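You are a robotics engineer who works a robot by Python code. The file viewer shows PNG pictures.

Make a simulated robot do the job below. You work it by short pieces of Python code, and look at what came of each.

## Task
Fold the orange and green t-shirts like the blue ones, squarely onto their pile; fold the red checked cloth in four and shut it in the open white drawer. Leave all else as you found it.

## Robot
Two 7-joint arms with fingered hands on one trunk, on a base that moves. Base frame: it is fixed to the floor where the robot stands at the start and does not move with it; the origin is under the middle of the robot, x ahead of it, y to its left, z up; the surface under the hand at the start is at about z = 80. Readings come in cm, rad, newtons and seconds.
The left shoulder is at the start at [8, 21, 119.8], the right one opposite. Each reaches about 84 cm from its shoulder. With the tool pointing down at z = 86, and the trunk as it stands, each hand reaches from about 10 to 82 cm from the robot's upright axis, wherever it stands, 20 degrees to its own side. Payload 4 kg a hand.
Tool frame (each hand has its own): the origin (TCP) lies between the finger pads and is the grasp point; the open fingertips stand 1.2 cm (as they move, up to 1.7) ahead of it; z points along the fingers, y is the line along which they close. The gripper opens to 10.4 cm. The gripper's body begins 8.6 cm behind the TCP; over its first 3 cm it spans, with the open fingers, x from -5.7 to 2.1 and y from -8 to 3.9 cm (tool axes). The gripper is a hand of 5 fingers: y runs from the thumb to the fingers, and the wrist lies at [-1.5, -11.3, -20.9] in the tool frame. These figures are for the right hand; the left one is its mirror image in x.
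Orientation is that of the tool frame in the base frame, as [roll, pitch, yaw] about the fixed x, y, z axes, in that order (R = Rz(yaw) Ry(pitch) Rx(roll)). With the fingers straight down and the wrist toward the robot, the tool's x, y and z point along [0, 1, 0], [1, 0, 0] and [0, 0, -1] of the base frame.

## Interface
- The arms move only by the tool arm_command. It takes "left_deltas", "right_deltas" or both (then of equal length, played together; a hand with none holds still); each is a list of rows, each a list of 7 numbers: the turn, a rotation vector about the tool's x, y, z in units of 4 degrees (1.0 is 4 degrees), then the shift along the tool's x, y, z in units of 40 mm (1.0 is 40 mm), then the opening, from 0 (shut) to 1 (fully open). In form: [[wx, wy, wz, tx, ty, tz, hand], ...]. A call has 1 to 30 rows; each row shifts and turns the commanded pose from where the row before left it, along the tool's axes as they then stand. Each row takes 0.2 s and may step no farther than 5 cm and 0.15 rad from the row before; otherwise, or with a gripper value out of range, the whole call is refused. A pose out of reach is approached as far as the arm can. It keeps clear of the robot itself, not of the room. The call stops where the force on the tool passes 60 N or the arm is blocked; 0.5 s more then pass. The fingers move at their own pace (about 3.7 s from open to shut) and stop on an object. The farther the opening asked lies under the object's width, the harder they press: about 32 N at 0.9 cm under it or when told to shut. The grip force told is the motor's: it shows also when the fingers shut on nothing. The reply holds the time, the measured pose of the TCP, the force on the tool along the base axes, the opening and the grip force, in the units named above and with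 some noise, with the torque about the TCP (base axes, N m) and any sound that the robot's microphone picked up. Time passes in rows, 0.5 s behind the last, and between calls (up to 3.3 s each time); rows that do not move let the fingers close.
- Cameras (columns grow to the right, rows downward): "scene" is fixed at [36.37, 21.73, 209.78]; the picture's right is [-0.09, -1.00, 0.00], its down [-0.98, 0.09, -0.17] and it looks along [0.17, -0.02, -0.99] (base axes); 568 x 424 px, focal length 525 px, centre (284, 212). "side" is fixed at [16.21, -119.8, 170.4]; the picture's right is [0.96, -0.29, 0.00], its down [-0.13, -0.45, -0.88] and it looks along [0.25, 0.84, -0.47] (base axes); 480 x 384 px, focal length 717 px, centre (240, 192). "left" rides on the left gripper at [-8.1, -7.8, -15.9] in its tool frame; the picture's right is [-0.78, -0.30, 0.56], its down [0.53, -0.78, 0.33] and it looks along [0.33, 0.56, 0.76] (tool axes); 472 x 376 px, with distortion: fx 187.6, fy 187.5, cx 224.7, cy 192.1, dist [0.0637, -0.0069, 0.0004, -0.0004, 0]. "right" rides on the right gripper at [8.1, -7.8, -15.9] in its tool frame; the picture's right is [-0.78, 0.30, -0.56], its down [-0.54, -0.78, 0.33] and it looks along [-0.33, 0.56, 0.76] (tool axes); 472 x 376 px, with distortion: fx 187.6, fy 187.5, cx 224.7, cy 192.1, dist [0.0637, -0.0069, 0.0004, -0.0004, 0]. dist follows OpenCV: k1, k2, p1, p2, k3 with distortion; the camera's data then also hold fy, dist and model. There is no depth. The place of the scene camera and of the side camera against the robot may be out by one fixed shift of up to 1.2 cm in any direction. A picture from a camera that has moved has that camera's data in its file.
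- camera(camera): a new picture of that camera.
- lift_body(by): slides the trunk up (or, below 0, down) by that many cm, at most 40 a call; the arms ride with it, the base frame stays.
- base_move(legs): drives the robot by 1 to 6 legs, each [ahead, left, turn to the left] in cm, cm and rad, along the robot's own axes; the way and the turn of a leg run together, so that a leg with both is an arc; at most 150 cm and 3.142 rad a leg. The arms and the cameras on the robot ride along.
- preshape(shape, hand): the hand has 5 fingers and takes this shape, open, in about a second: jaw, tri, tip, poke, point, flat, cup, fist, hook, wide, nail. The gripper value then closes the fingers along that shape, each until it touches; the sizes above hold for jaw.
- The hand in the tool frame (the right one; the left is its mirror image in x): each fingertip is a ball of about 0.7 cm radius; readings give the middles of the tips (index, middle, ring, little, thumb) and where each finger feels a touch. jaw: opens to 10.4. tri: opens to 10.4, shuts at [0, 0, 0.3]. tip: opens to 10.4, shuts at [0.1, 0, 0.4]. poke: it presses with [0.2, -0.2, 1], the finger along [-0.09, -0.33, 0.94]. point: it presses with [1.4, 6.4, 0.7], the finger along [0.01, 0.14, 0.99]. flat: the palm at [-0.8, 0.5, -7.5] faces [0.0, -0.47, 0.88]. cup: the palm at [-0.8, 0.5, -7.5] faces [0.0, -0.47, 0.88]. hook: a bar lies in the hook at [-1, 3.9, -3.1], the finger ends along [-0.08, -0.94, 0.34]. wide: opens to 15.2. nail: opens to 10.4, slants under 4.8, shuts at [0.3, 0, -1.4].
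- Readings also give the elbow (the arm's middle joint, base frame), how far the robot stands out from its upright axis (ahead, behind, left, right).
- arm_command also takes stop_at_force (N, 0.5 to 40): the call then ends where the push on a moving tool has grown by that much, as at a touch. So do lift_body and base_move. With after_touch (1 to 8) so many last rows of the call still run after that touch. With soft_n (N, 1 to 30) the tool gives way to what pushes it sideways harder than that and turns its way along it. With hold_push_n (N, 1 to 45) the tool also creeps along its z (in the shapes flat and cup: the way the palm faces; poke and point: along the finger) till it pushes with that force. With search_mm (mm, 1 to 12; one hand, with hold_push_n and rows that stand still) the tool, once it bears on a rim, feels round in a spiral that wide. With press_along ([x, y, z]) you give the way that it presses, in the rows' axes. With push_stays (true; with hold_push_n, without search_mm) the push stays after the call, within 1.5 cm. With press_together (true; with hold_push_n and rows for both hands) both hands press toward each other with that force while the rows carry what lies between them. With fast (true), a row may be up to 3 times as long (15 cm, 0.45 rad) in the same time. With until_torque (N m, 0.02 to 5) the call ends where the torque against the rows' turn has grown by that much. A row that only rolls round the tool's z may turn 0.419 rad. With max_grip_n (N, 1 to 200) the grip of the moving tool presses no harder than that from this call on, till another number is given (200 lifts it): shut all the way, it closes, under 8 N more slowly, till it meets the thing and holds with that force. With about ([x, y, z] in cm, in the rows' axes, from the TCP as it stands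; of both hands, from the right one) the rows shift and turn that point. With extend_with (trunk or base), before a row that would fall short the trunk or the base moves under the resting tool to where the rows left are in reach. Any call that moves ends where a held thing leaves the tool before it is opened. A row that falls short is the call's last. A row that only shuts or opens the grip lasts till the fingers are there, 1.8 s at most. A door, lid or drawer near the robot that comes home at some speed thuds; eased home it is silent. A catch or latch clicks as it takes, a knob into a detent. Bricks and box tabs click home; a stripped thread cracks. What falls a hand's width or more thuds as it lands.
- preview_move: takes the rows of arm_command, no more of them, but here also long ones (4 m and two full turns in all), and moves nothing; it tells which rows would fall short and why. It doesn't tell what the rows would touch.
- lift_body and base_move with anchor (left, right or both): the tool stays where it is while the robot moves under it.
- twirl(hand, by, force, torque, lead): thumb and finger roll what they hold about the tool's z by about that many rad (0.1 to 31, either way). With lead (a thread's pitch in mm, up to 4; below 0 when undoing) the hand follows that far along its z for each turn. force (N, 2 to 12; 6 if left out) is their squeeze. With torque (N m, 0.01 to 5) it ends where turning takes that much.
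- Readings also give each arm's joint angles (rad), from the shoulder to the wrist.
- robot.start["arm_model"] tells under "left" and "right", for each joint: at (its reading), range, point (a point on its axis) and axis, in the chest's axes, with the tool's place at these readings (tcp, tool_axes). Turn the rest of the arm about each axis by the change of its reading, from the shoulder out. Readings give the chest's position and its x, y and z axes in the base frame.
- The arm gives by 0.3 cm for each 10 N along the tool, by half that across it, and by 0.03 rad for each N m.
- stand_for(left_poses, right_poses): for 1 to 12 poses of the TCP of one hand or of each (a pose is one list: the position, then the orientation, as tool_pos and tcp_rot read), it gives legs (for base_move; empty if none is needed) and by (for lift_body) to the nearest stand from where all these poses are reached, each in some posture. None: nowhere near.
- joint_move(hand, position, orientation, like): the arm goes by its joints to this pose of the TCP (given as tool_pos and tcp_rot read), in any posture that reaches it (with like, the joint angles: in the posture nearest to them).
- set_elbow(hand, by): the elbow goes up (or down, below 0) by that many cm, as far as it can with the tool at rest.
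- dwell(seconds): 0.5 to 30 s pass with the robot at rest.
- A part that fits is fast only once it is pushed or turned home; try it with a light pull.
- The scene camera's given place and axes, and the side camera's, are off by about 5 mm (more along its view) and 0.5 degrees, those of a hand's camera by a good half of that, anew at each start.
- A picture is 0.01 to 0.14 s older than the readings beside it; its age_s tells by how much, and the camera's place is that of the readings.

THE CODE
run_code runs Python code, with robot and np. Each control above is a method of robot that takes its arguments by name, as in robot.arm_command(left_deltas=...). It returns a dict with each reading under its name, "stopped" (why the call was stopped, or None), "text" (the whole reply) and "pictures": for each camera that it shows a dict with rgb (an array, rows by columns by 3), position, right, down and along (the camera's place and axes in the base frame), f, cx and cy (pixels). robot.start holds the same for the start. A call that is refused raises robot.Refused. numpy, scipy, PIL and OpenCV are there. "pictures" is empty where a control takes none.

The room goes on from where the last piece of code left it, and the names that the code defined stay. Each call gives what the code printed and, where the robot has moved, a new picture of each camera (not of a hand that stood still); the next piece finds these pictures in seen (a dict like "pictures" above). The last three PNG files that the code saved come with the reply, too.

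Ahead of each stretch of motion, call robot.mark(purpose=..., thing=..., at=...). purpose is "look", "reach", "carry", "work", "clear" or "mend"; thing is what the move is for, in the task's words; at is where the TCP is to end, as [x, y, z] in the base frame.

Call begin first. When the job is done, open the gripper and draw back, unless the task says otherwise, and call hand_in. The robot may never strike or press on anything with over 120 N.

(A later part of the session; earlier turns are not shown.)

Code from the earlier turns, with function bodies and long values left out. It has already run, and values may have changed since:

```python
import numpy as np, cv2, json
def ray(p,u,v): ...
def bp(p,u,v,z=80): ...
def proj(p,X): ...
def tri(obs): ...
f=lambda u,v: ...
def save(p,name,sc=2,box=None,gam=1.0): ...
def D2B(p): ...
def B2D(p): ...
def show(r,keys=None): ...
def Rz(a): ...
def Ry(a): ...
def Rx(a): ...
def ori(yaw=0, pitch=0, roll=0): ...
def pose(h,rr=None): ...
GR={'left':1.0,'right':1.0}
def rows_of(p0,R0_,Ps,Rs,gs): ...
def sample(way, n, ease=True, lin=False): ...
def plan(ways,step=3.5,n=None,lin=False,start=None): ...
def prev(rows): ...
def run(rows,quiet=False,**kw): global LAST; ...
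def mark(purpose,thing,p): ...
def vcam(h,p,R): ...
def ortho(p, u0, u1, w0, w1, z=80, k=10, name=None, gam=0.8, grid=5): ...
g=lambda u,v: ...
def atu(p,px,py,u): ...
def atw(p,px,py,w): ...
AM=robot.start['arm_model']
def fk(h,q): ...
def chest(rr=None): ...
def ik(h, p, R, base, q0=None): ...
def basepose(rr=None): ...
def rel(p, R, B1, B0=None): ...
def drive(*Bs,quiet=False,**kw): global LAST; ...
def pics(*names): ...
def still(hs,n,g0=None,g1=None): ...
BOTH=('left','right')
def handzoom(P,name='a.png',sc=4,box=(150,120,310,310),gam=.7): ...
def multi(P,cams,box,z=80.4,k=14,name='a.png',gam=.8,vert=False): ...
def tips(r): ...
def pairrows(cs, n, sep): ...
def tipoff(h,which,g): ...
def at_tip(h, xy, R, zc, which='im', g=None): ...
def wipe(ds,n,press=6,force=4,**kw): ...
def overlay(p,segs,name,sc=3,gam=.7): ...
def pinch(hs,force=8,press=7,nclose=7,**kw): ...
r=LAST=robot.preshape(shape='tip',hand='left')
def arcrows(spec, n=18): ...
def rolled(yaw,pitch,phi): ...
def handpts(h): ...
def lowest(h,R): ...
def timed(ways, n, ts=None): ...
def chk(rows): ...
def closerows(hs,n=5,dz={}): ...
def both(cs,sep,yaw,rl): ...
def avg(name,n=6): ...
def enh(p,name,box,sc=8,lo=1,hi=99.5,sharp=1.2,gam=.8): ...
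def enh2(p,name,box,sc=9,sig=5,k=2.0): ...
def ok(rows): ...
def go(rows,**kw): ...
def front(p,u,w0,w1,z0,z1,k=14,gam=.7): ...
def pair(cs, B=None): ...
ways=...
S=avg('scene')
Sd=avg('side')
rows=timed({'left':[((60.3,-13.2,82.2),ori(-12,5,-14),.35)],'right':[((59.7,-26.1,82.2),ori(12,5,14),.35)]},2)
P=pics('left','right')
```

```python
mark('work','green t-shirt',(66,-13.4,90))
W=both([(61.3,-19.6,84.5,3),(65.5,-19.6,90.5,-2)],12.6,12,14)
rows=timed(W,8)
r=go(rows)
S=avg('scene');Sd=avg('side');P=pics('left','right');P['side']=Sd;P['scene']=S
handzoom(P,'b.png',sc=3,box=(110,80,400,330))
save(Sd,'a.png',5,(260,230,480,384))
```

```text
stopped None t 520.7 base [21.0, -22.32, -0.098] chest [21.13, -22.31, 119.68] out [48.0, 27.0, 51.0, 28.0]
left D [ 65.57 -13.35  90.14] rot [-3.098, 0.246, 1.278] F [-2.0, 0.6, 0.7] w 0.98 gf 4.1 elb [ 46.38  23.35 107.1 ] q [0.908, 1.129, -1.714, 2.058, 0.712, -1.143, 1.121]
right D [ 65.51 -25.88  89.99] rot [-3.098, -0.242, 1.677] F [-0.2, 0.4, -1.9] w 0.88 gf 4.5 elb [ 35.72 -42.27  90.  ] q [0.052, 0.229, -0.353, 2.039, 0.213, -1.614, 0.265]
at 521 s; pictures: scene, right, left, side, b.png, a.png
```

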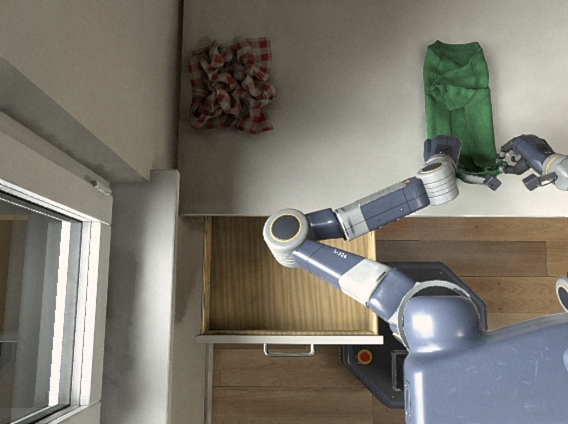

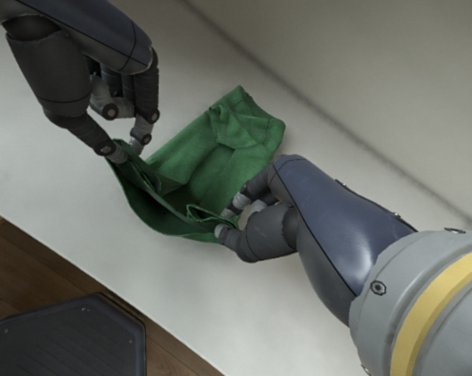

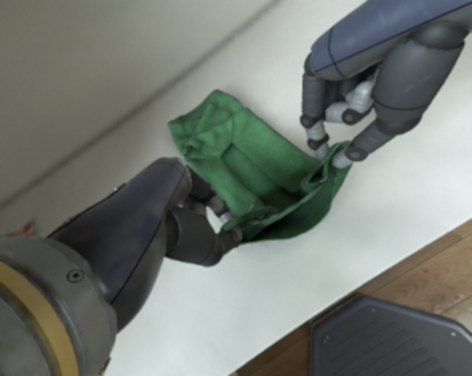

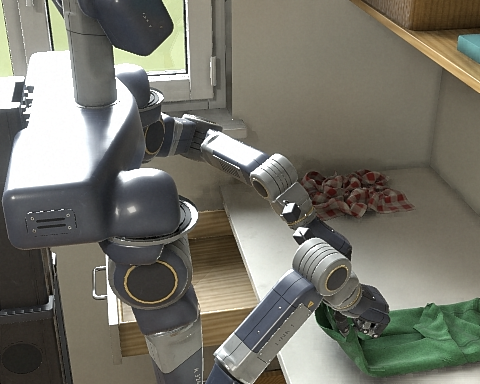

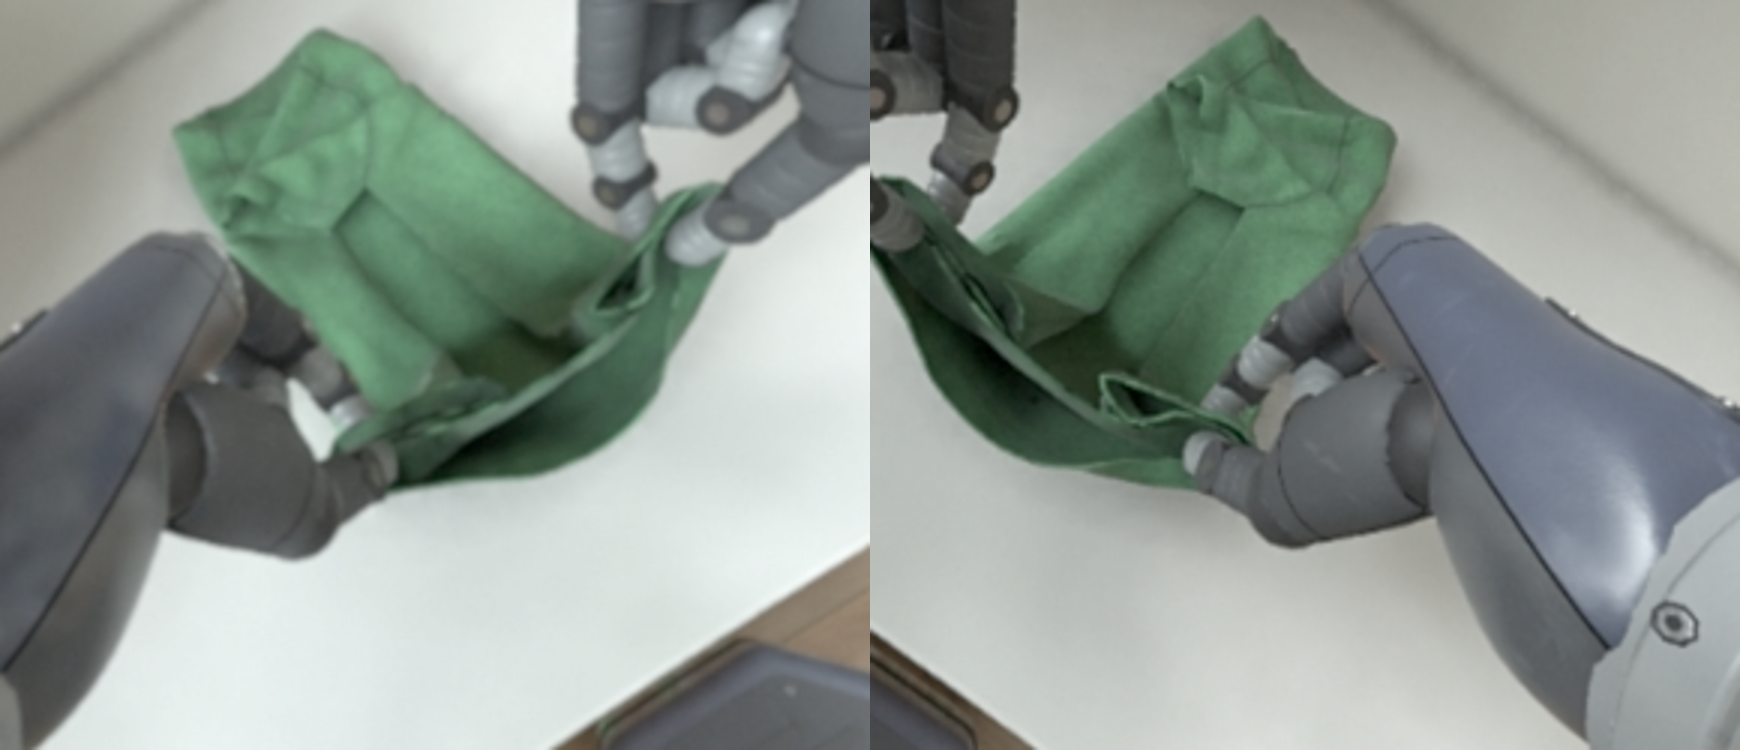

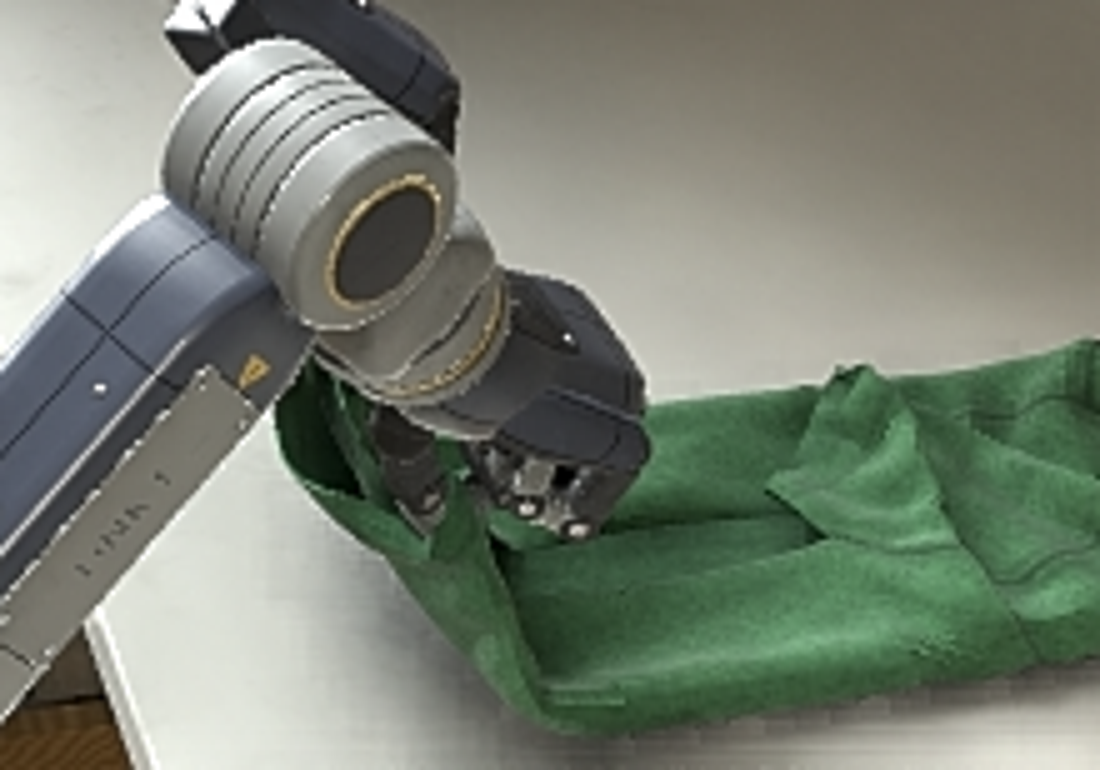

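```python
mark('work','green t-shirt',(99,-13.2,87))
r=go(timed(both([(69,-19.6,94.5,-4),(74,-19.6,97.5,-6)],12.6,12,14),6),quiet=True)
drive((35.8,-20.1,0),quiet=True)
print(pose('left')[0],pose('right')[0],basepose())
rows=timed(both([(92.5,-19.5,95,-12),(97,-19.5,90.5,-18),(99,-19.5,87,-22)],12.6,12,14),11)
r=go(rows)
S=avg('scene');Sd=avg('side');P=pics('left','right');P['side']=Sd;P['scene']=S
handzoom(P,'b.png',sc=2,box=(0,0,472,376))
multi(P,['scene','left','right'],(70,110,-36,-4),z=81.5,k=16,name='a.png')
save(Sd,'c.png',5,(330,250,480,384))
```

```text
[ 86.72 -13.17  97.45] [ 86.7  -25.87  97.56] [ 35.69 -19.94  -0.34]
stopped None t 528.0 base [33.61, -23.27, -0.102] chest [34.01, -23.47, 119.84] out [71.0, 27.0, 37.0, 28.0]
left D [ 99.01 -13.2   87.02] rot [-2.749, 0.228, 1.359] F [-0.6, 0.0, 0.9] w 0.99 gf 4.4 elb [ 71.22   9.47 111.3 ] q [0.239, 1.295, -1.358, 0.738, 1.351, -1.185, 0.368]
right D [ 99.11 -25.79  86.98] rot [-2.75, -0.228, 1.591] F [0.3, 0.0, -0.8] w 0.51 gf 4.4 elb [ 68.54 -39.91 103.2 ] q [-0.073, 1.049, -0.248, 0.7, 0.408, -1.447, 0.145]
at 528 s; pictures: scene, right, left, side, b.png, a.png, c.png
```

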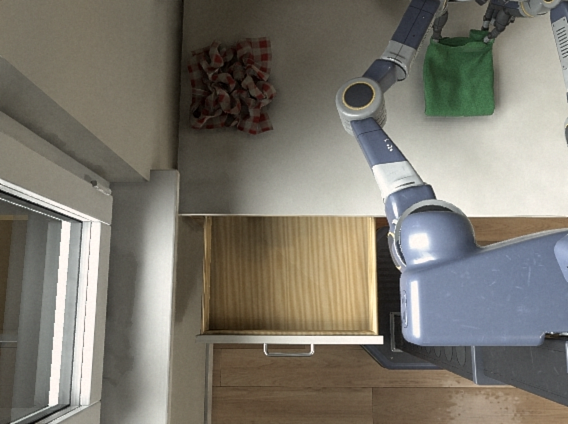

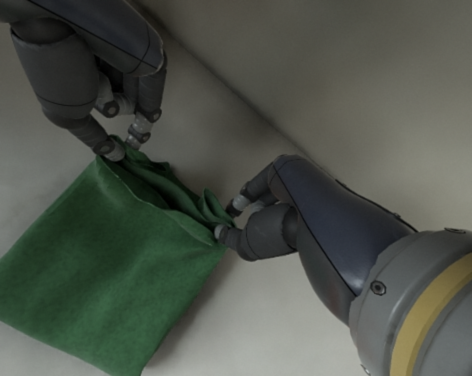

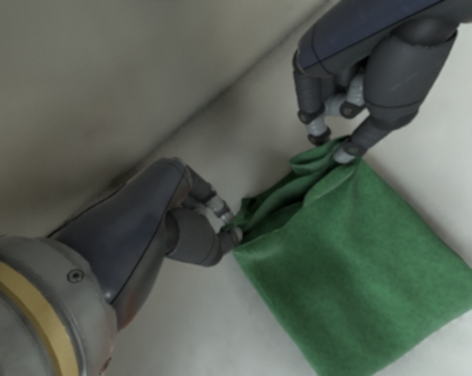

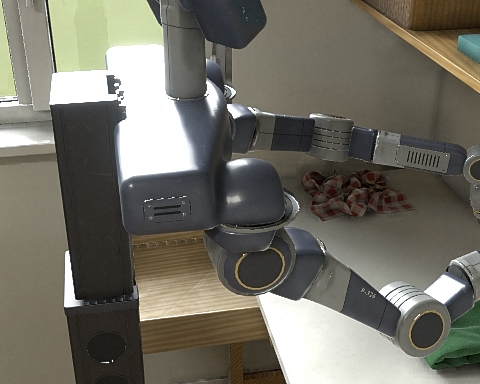

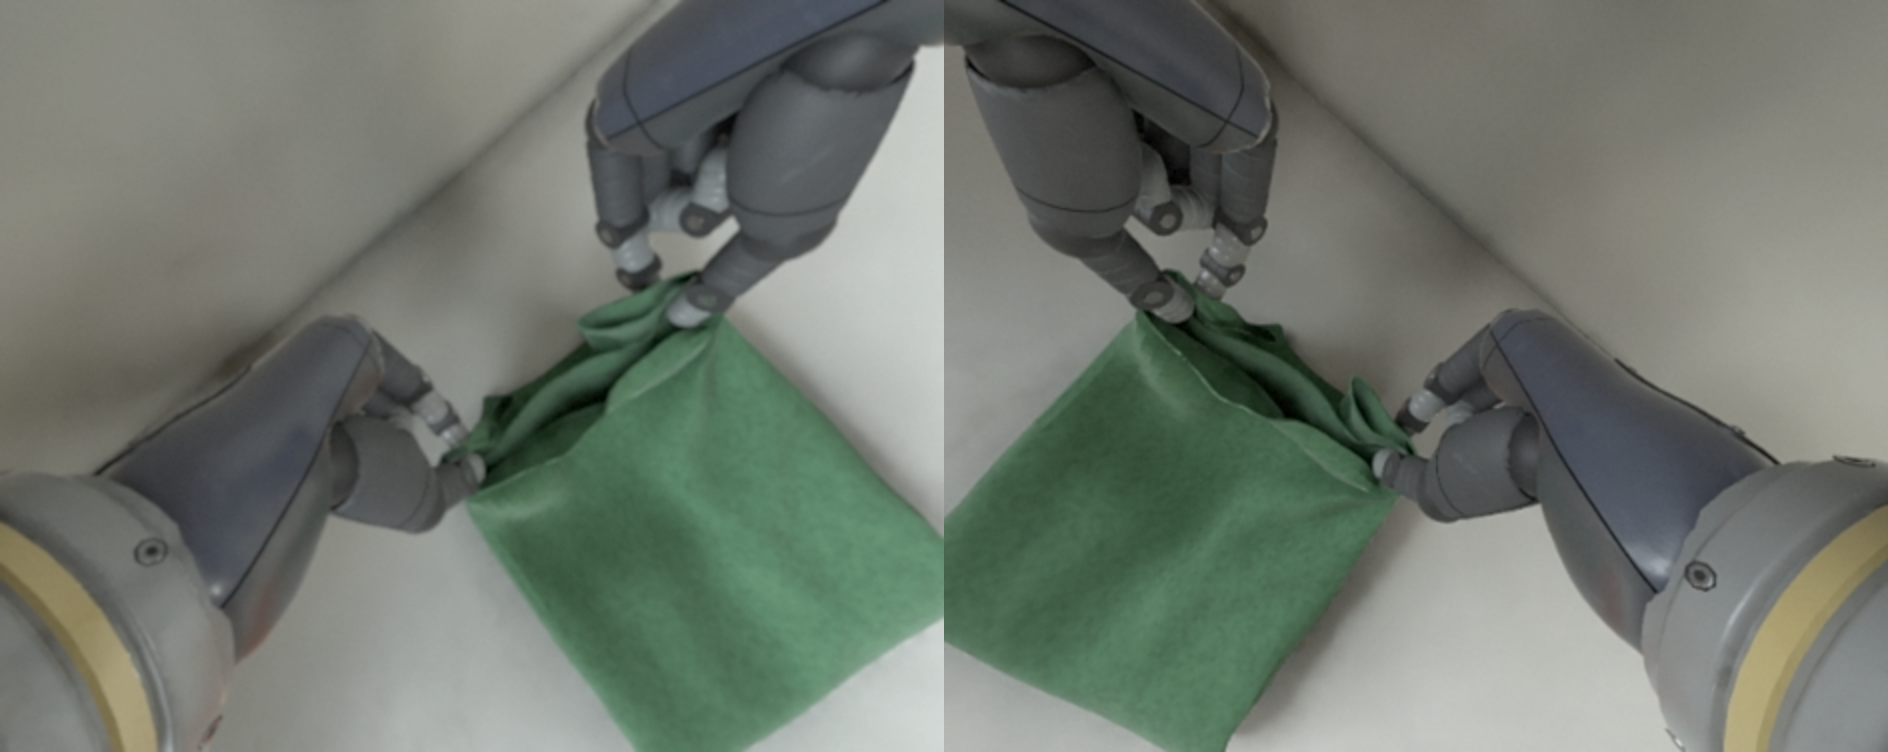

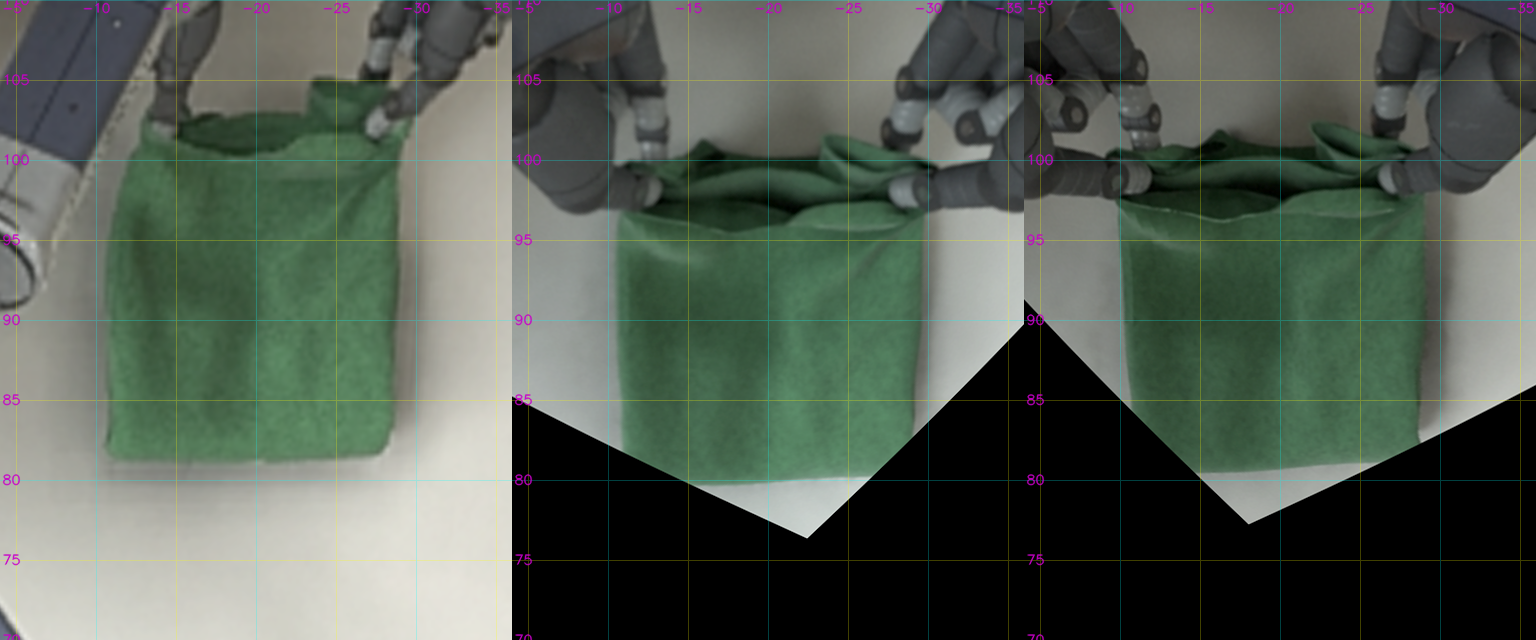

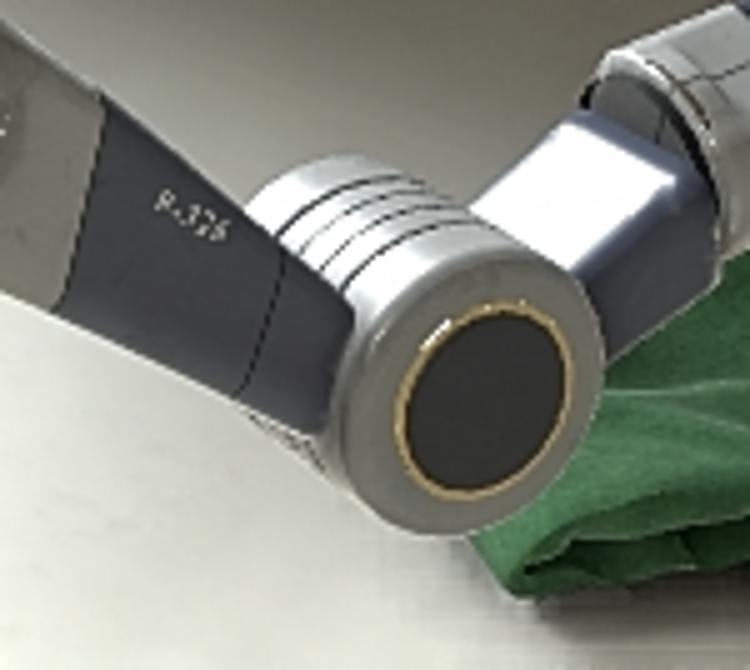

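```python
mark('work','green t-shirt',(99.6,-13.2,85.2))
rows=timed(both([(99.6,-19.5,85.2,-23)],12.6,12,14),3)
for h in BOTH: rows[h]+=[[0,0,0,0,0,0,g] for g in (0.08,0.16,0.2,0.2,0.2)]
go(rows,quiet=True)
mark('clear','green t-shirt',(104,-13,89))
rows=timed(both([(102,-19.5,85.1,-18),(104.3,-19.5,85.4,-12),(104,-19.5,89.5,-5)],12.6,12,14),9)
r=go(rows)
S=avg('scene');Sd=avg('side');P=pics('left','right');P['side']=Sd;P['scene']=S
handzoom(P,'b.png',sc=2,box=(0,0,472,376))
multi(P,['scene','left','right'],(70,110,-36,-4),z=82.5,k=16,name='a.png')
```

```text
stopped None t 533.2 base [33.61, -23.27, -0.102] chest [34.0, -23.46, 119.65] out [74.0, 27.0, 39.0, 28.0]
left D [104.03 -13.16  89.47] rot [-3.05, 0.243, 1.282] F [-1.2, 0.3, -0.2] w 2.07 gf 0.2 elb [ 70.5   11.71 111.4 ] q [0.321, 1.302, -1.393, 0.85, 1.285, -0.922, 0.382]
right D [103.9  -25.85  89.44] rot [-3.048, -0.247, 1.663] F [-1.2, 0.3, -1.1] w 1.79 gf 0.1 elb [ 67.61 -40.71 101.6 ] q [-0.044, 0.991, -0.225, 0.833, 0.401, -1.241, 0.082]
at 533 s; pictures: scene, right, left, side, b.png, a.png
```

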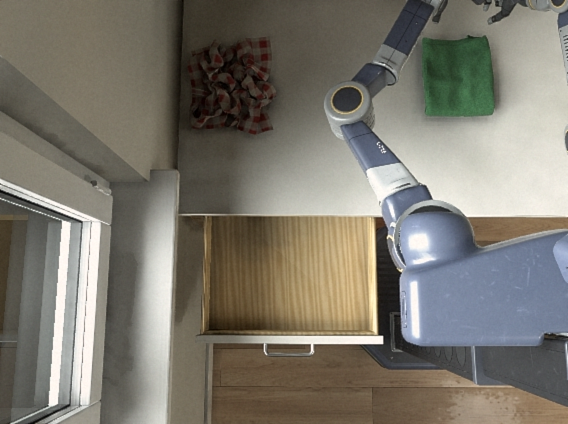

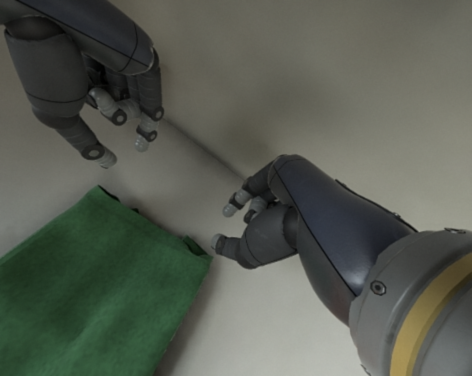

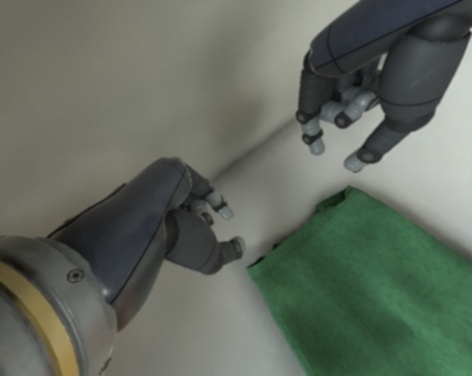

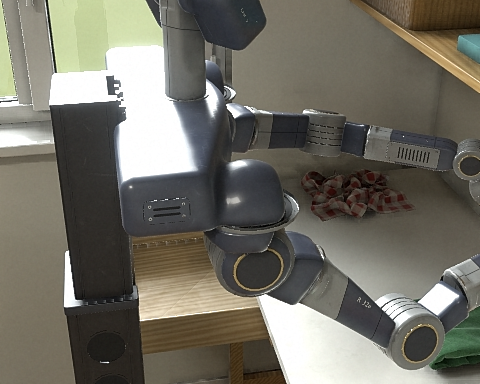

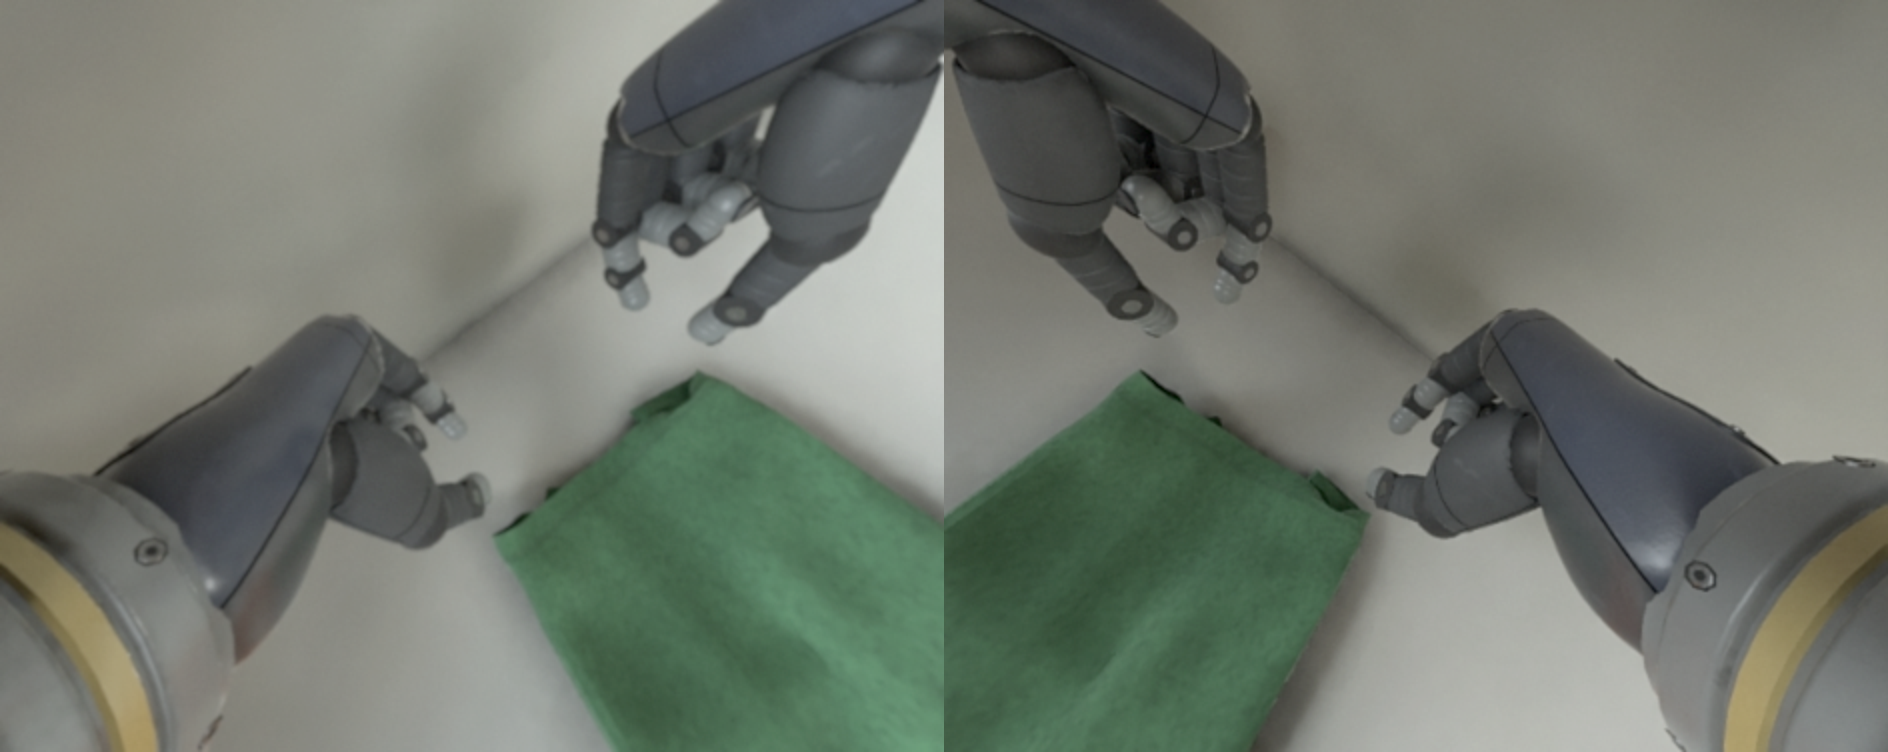

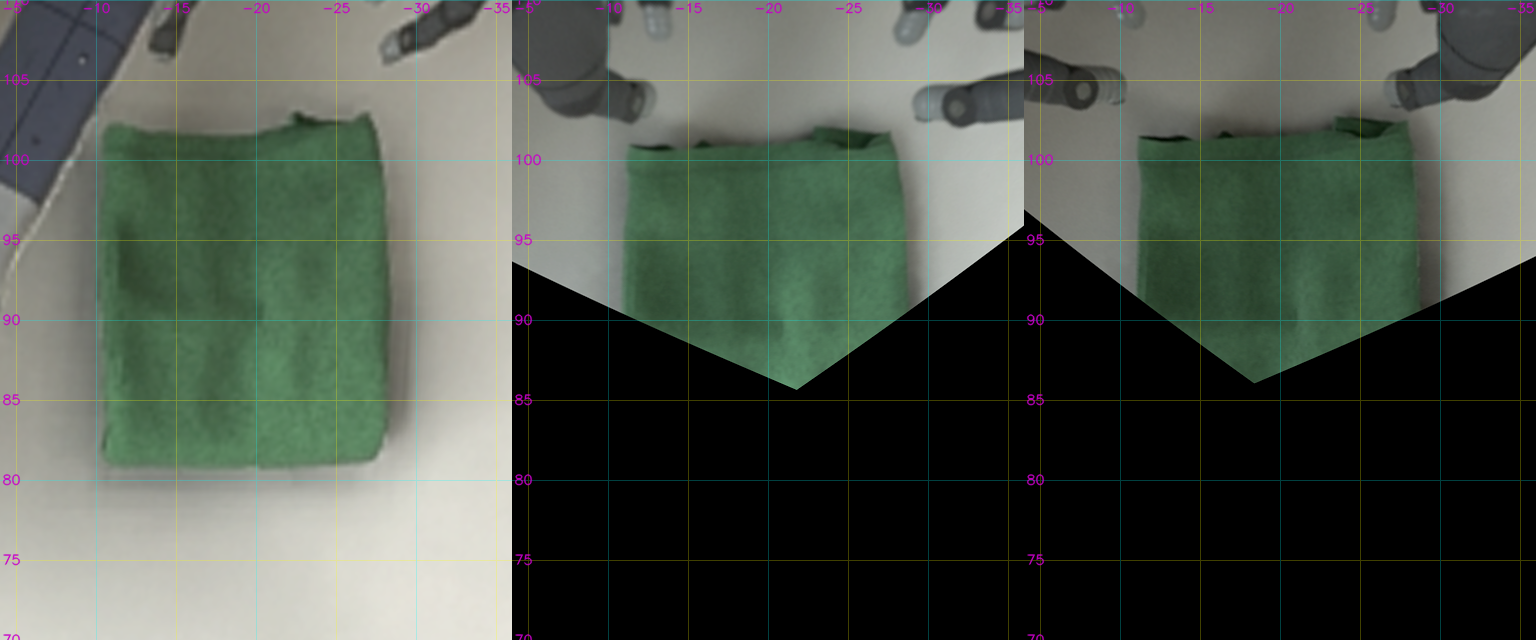

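```python
B=(*basepose(),119.8)
for y0 in (90,110,130):
    q=None;print('start yaw',y0)
    q=LAST['right_joint angles']
    for y in list(range(20,y0,20))+list(range(y0,y0-181,-20)):
        q,e,pts=ik('right',(90.7,-19.7,82.5),ori(y,0,0),B,q)
        if y in(y0,y0-60,y0-120,y0-180): print('  ',y,np.round(q,2),round(e,2),np.round(pts[3]))
```

```text
start yaw 90
   90 [-0.03  0.83 -0.4   0.89  0.9  -1.46 -1.24] 0.0 [ 64. -41.  98.]
   30 [-0.14  0.52 -0.33  1.36  0.2  -1.22 -0.05] 0.0 [ 57. -40.  93.]
   -30 [-0.44  0.65 -0.29  1.17 -0.42 -1.56  1.17] 0.0 [ 59. -35.  95.]
   -90 [-0.61  1.13 -0.08  0.31 -0.45 -1.82  2.17] 0.0 [ 65. -26. 105.]
start yaw 110
   110 [-0.1   1.   -0.41  0.59  0.98 -1.58 -1.61] 0.0 [ 68. -40. 102.]
   50 [-0.08  0.58 -0.32  1.27  0.48 -1.26 -0.49] 0.0 [ 58. -41.  94.]
   -10 [-0.36  0.56 -0.29  1.31 -0.31 -1.39  0.8 ] 0.0 [ 57. -37.  93.]
   -70 [-0.6   0.92 -0.14  0.69 -0.51 -1.8   1.82] 0.0 [ 62. -29. 100.]
start yaw 130
   130 [-0.22  1.25 -0.42  0.1   0.99 -1.63 -2.06] 0.0 [ 71. -36. 109.]
   70 [-0.06  0.69 -0.3   1.11  0.69 -1.36 -0.89] 0.0 [ 61. -41.  95.]
   10 [-0.29  0.51 -0.26  1.38 -0.1  -1.27  0.37] 0.0 [ 56. -38.  93.]
   -50 [-0.56  0.77 -0.18  0.97 -0.52 -1.7   1.48] 0.0 [ 60. -31.  97.]
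at 533 s; pictures: none, as the robot has not moved
```

```python
mark('reach','green t-shirt',(90.7,-19.7,85))
ways={'right':[((96,-22,90),ori(55,0,6),.7),((90.7,-19.7,86),ori(100,0,0),.9)],
      'left':[((99,-2,91),ori(-13,0,-14),.3),((93,8,91),ori(-14,0,-14),.34)]}
rows=timed(ways,15)
r=go(rows)
mark('work','green t-shirt',(86,-19.7,82.5))
rows={'right':[[0,0,0,0,0,0,GR['right']]]*10}
r=run(rows,hold_push_n=5);tips(r)
P=pics('right','scene','left')
handzoom(P,'b.png',sc=2,box=(0,0,472,376))
```

```text
stopped None t 536.7 base [33.61, -23.27, -0.102] chest [33.94, -23.37, 119.7] out [64.0, 27.0, 53.0, 28.0]
left D [92.84  8.   90.94] rot [-3.14, 0.248, 1.233] F [-1.1, -0.5, -0.5] w 3.49 gf 0.0 elb [ 54.64  26.16 107.8 ] q [1.098, 1.173, -1.405, 1.395, 1.377, -1.002, 0.033]
right D [ 90.74 -19.6   86.  ] rot [-3.142, -0.002, -3.063] F [0.4, 0.3, 1.2] w 9.15 gf 0.0 elb [ 66.4  -40.62 100.2 ] q [-0.059, 0.925, -0.365, 0.855, 0.929, -1.611, -1.347]
stopped None t 539.1 base [33.61, -23.27, -0.102] chest [33.93, -23.35, 119.7] out [63.0, 27.0, 53.0, 28.0]
left D [92.85  8.01 90.94] rot [-3.14, 0.248, 1.233] F [-1.0, -0.5, -0.5] w 3.49 gf 0.0 elb [ 54.64  26.16 107.8 ] q [1.098, 1.175, -1.405, 1.395, 1.375, -1.002, 0.035]
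right D [ 90.71 -19.63  84.82] rot [-3.14, 0.0, -3.063] F [-0.6, 0.5, 1.1] w 9.15 gf 0.0 elb [ 66.1  -40.65  99.9 ] q [-0.061, 0.911, -0.365, 0.838, 0.925, -1.588, -1.367]
['left_fingertips: [[0.06, 2.37, 0.4], [0.82, -0.22, -4.74], [2.46, -0.73, -5.6], [3.75, -0.77, -6.2], [0.06, -2.47, 0.31]]', 'right_fingertips: [[0.05, 5.44, 0.47], [-0.89, -0.4, -4.7], [-2.59, -0.76, -5.64], [-3.62, -0.93, -6.16], [-0.13, -5.53, 0.26]]']
at 539 s; pictures: scene, right, left, side, b.png
```

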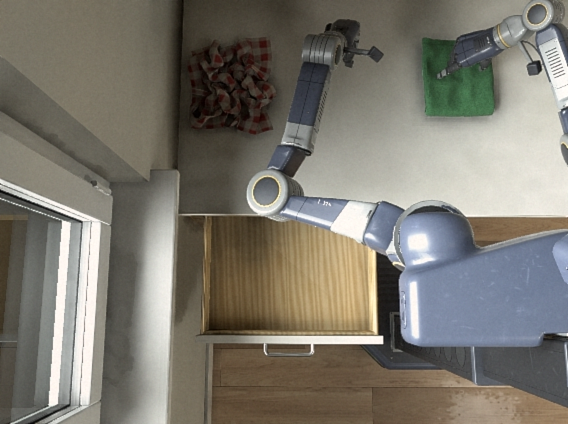

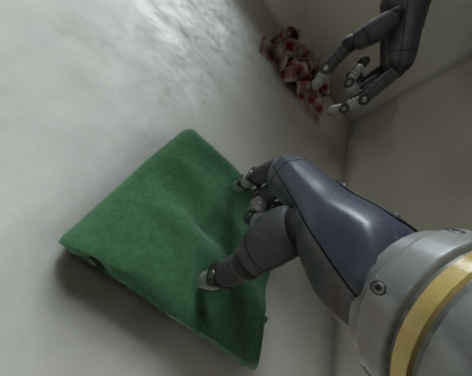

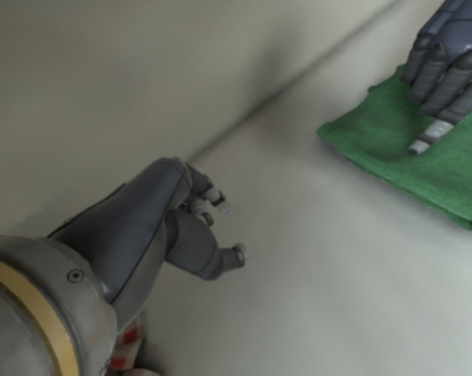

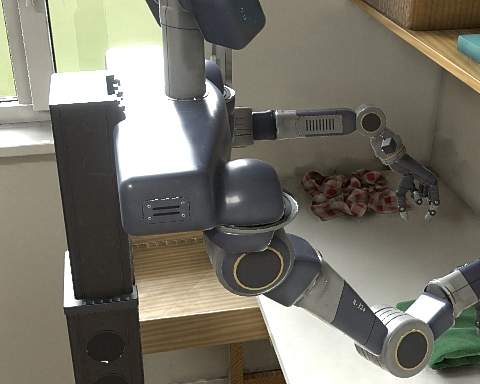

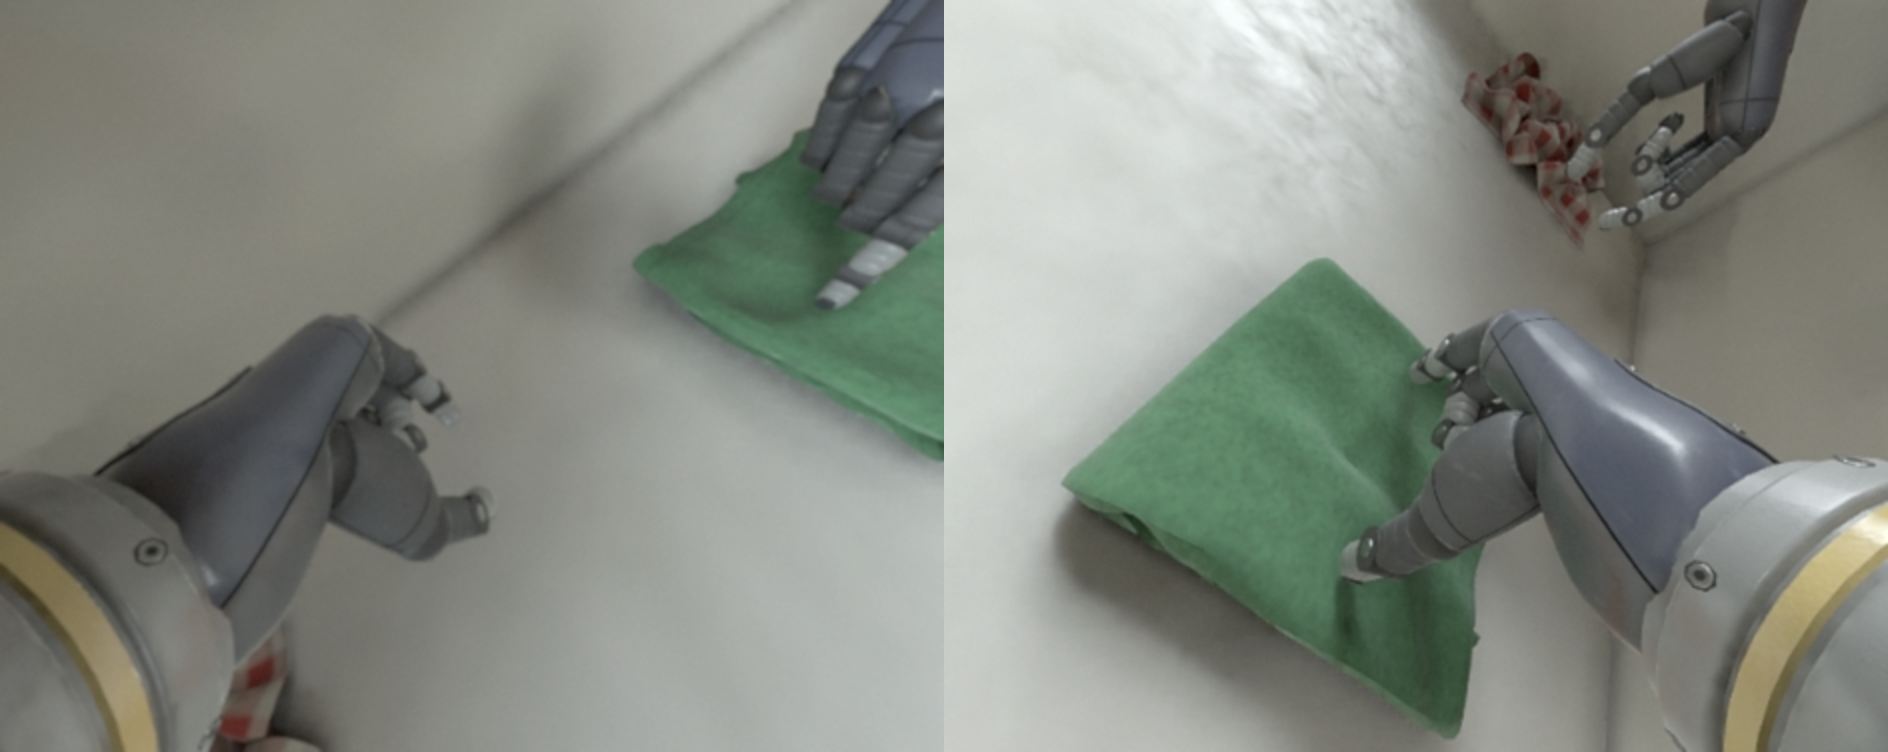

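```python
r=go(timed({'right':[((90.7,-19.7,82.7),ori(100,0,0))]},4),stop_at_force=8)
z0=pose('right')[0][2]
r=go(timed({'right':[((89,-19.7,z0),ori(40,0,0))]},12))
P=pics('right','scene','left')
handzoom(P,'b.png',sc=2,box=(0,0,472,376))
ortho(P['scene'],70,110,-40,0,z=82.5,k=16,name='a.png');
```

```text
stopped None t 540.9 base [33.61, -23.27, -0.102] chest [33.93, -23.35, 119.7] out [63.0, 27.0, 53.0, 28.0]
left D [92.85  8.01 90.95] rot [-3.14, 0.248, 1.233] F [-1.0, -0.5, -0.5] w 3.49 gf 0.1 elb [ 54.64  26.16 107.8 ] q [1.096, 1.175, -1.405, 1.395, 1.375, -1.002, 0.035]
right D [ 90.76 -19.7   82.74] rot [-3.14, -0.002, -3.065] F [-0.6, 1.6, 1.9] w 9.16 gf 0.1 elb [ 65.79 -40.58  99.5 ] q [-0.065, 0.897, -0.367, 0.792, 0.922, -1.546, -1.408]
stopped None t 543.7 base [33.61, -23.27, -0.102] chest [33.88, -23.35, 119.7] out [62.0, 27.0, 53.0, 28.0]
left D [92.85  8.   90.95] rot [-3.14, 0.248, 1.233] F [-1.0, -0.5, -0.5] w 3.49 gf 0.1 elb [ 54.74  26.17 107.8 ] q [1.096, 1.175, -1.405, 1.393, 1.377, -1.002, 0.033]
right D [ 89.05 -19.79  82.73] rot [3.14, -0.002, 2.173] F [0.8, 0.2, 0.4] w 9.12 gf 0.1 elb [ 56.04 -40.52  92.4 ] q [-0.105, 0.49, -0.326, 1.429, 0.323, -1.264, -0.255]
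at 544 s; pictures: scene, right, side, b.png, a.png
```

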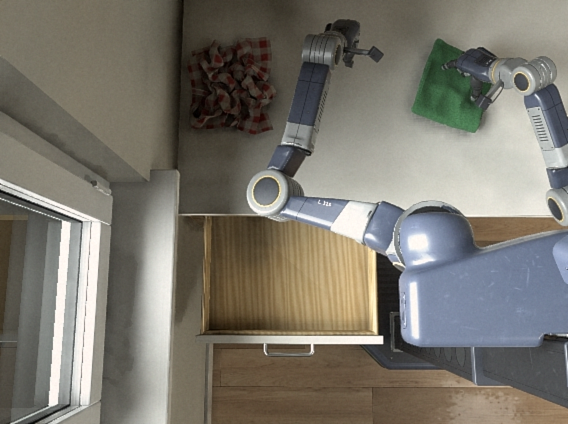

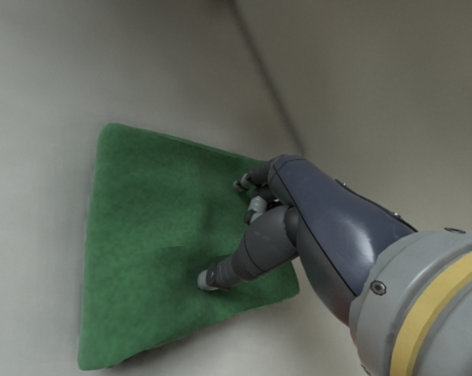

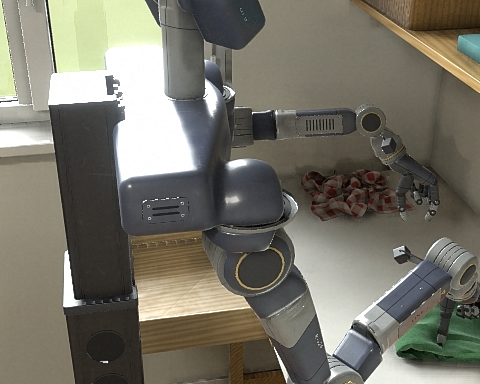

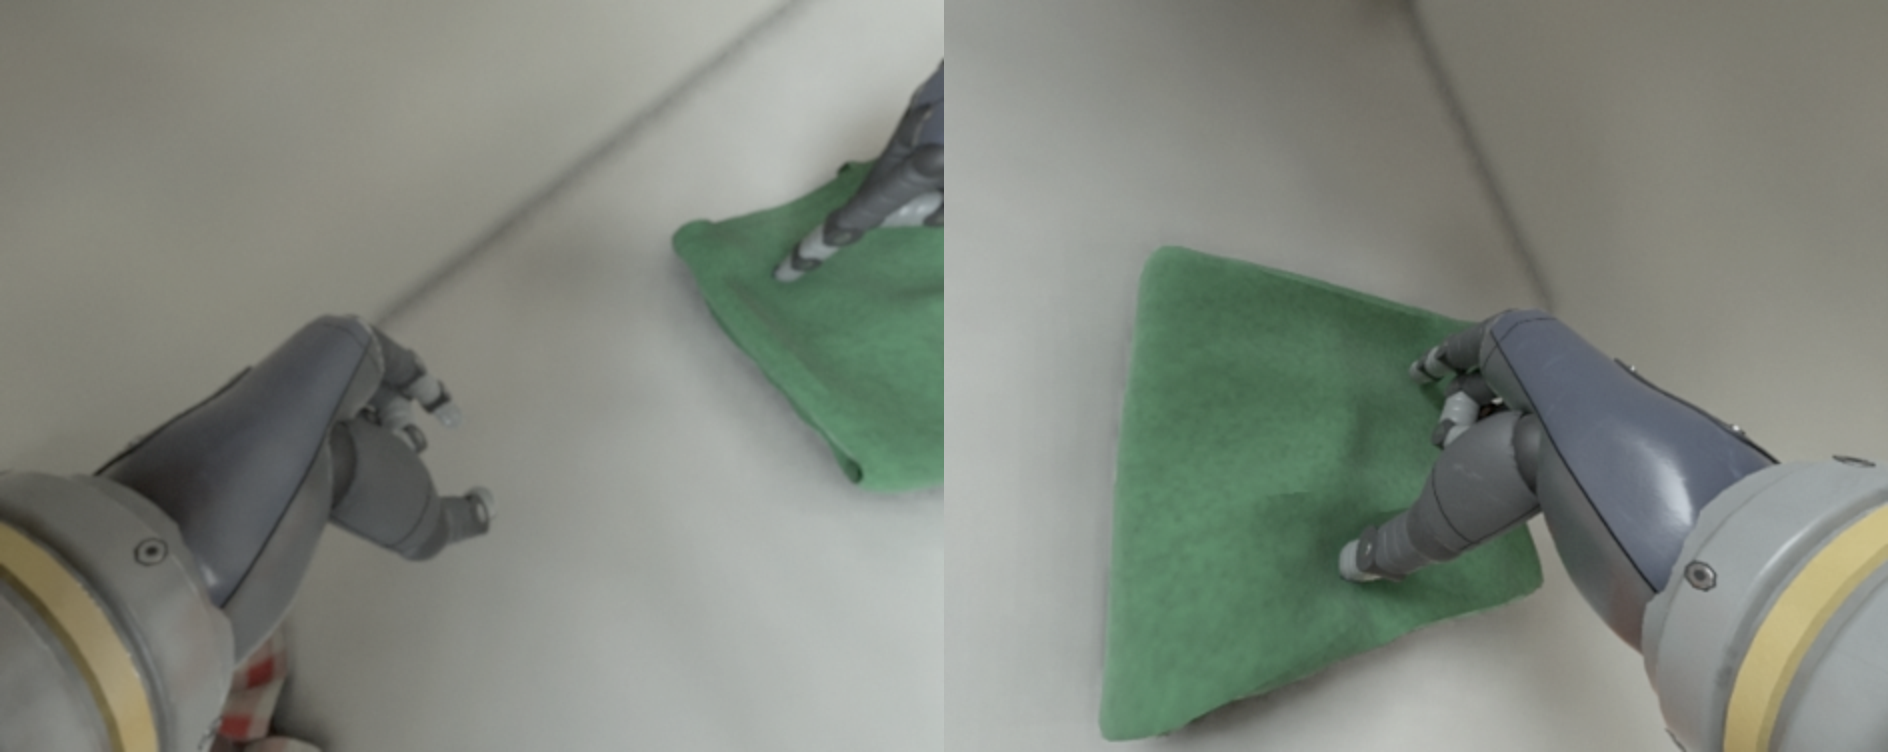

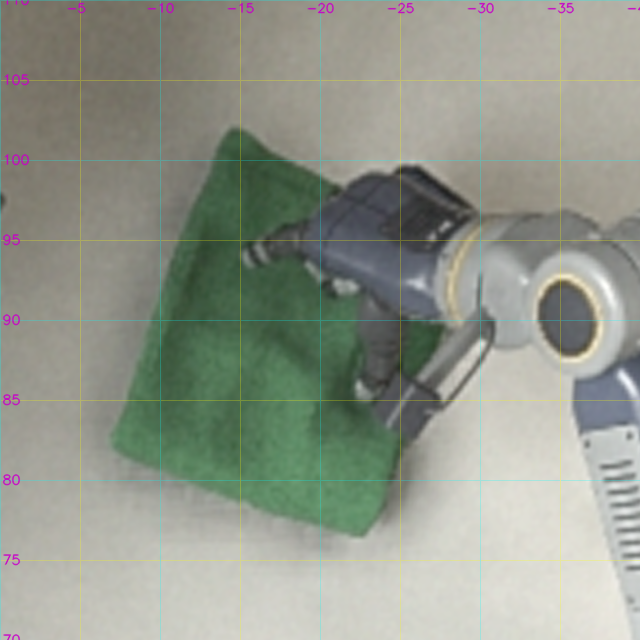

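```python
B=(*basepose(),119.8);q=LAST['right_joint angles']
for y in range(40,-131,-10):
    q,e,pts=ik('right',(89+(y-40)/160*5,-19.7,81.4),ori(y,0,0),B,q)
    if y<-60: print('  ',y,np.round(q,2),round(e,2),np.round(pts[3]))
r=go(timed({'right':[((89,-19.7,81.9),ori(40,0,0))]},2),quiet=True)
r=run({'right':[[0,0,0,0,0,0,GR['right']]]*6},hold_push_n=8);tips(r)
```

```text
-70 [-0.64  0.76 -0.15  0.94 -0.52 -1.91  1.83] 0.0 [ 59. -30.  97.]
   -80 [-0.66  0.82 -0.1   0.84 -0.51 -1.96  1.98] 0.0 [ 60. -29.  98.]
   -90 [-0.71  0.88  0.05  0.73 -0.58 -1.99  2.11] 0.0 [ 60. -27.  99.]
   -100 [-0.76  0.95  0.28  0.62 -0.72 -1.99  2.24] 0.0 [ 60. -25. 101.]
   -110 [-0.77  1.03  0.47  0.51 -0.83 -1.99  2.38] 0.0 [ 61. -23. 103.]
   -120 [-0.75  1.09  0.63  0.41 -0.9  -1.99  2.55] 0.0 [ 62. -23. 105.]
   -130 [-0.71  1.15  0.76  0.32 -0.95 -1.99  2.72] 0.0 [ 63. -23. 106.]
stopped None t 546.2 base [33.61, -23.27, -0.102] chest [33.8, -23.34, 119.71] out [62.0, 27.0, 53.0, 28.0]
left D [92.81  8.   90.96] rot [-3.14, 0.248, 1.233] F [-1.1, -0.5, -0.4] w 3.49 gf 0.1 elb [ 54.74  26.17 107.8 ] q [1.094, 1.175, -1.405, 1.391, 1.377, -1.002, 0.033]
right D [ 88.99 -19.66  81.87] rot [-3.14, 0.002, 2.175] F [-0.2, 0.8, 7.5] w 9.42 gf 0.1 elb [ 55.84 -40.53  92.3 ] q [-0.108, 0.483, -0.33, 1.408, 0.318, -1.241, -0.258]
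['left_fingertips: [[0.06, 2.37, 0.4], [0.82, -0.22, -4.74], [2.46, -0.73, -5.6], [3.75, -0.77, -6.2], [0.06, -2.47, 0.31]]', 'right_fingertips: [[0.05, 5.44, 0.47], [-0.89, -0.4, -4.7], [-2.59, -0.76, -5.64], [-3.62, -0.93, -6.16], [0.01, -5.38, 0.33]]']
at 546 s; pictures: scene, right, side
```

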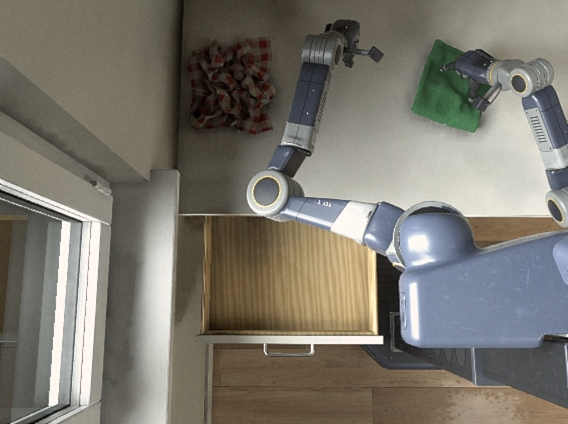

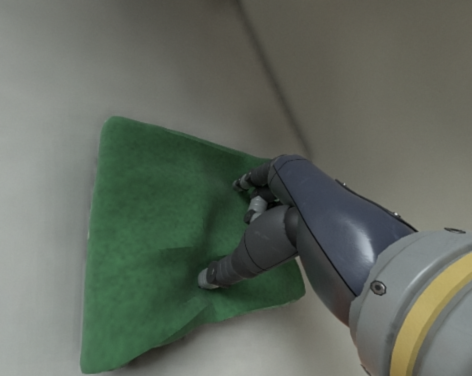

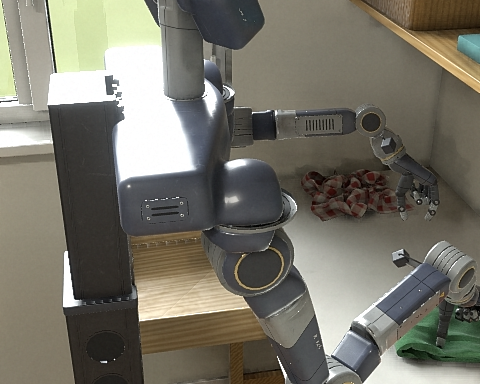

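```python
z0=pose('right')[0][2]
r=go(timed({'right':[((87.5,-19.7,z0),ori(-10,0,0))]},11),hold_push_n=7)
P=pics('right','scene','left')
handzoom(P,'b.png',sc=2,box=(0,0,472,376))
ortho(P['scene'],68,108,-40,0,z=82.5,k=16,name='a.png');
```

```text
stopped None t 549.0 base [33.61, -23.27, -0.102] chest [33.79, -23.35, 119.71] out [62.0, 27.0, 53.0, 29.0]
left D [92.82  7.98 90.97] rot [-3.14, 0.248, 1.233] F [-1.0, -0.5, -0.4] w 3.49 gf 0.1 elb [ 54.74  26.17 107.8 ] q [1.094, 1.175, -1.405, 1.391, 1.377, -1.002, 0.033]
right D [ 87.6  -19.71  81.86] rot [3.14, -0.002, 1.304] F [0.4, 0.1, 6.4] w 9.04 gf 0.0 elb [ 54.55 -37.54  92.  ] q [-0.374, 0.459, -0.312, 1.438, -0.339, -1.433, 0.824]
at 549 s; pictures: scene, right, side, b.png, a.png
```

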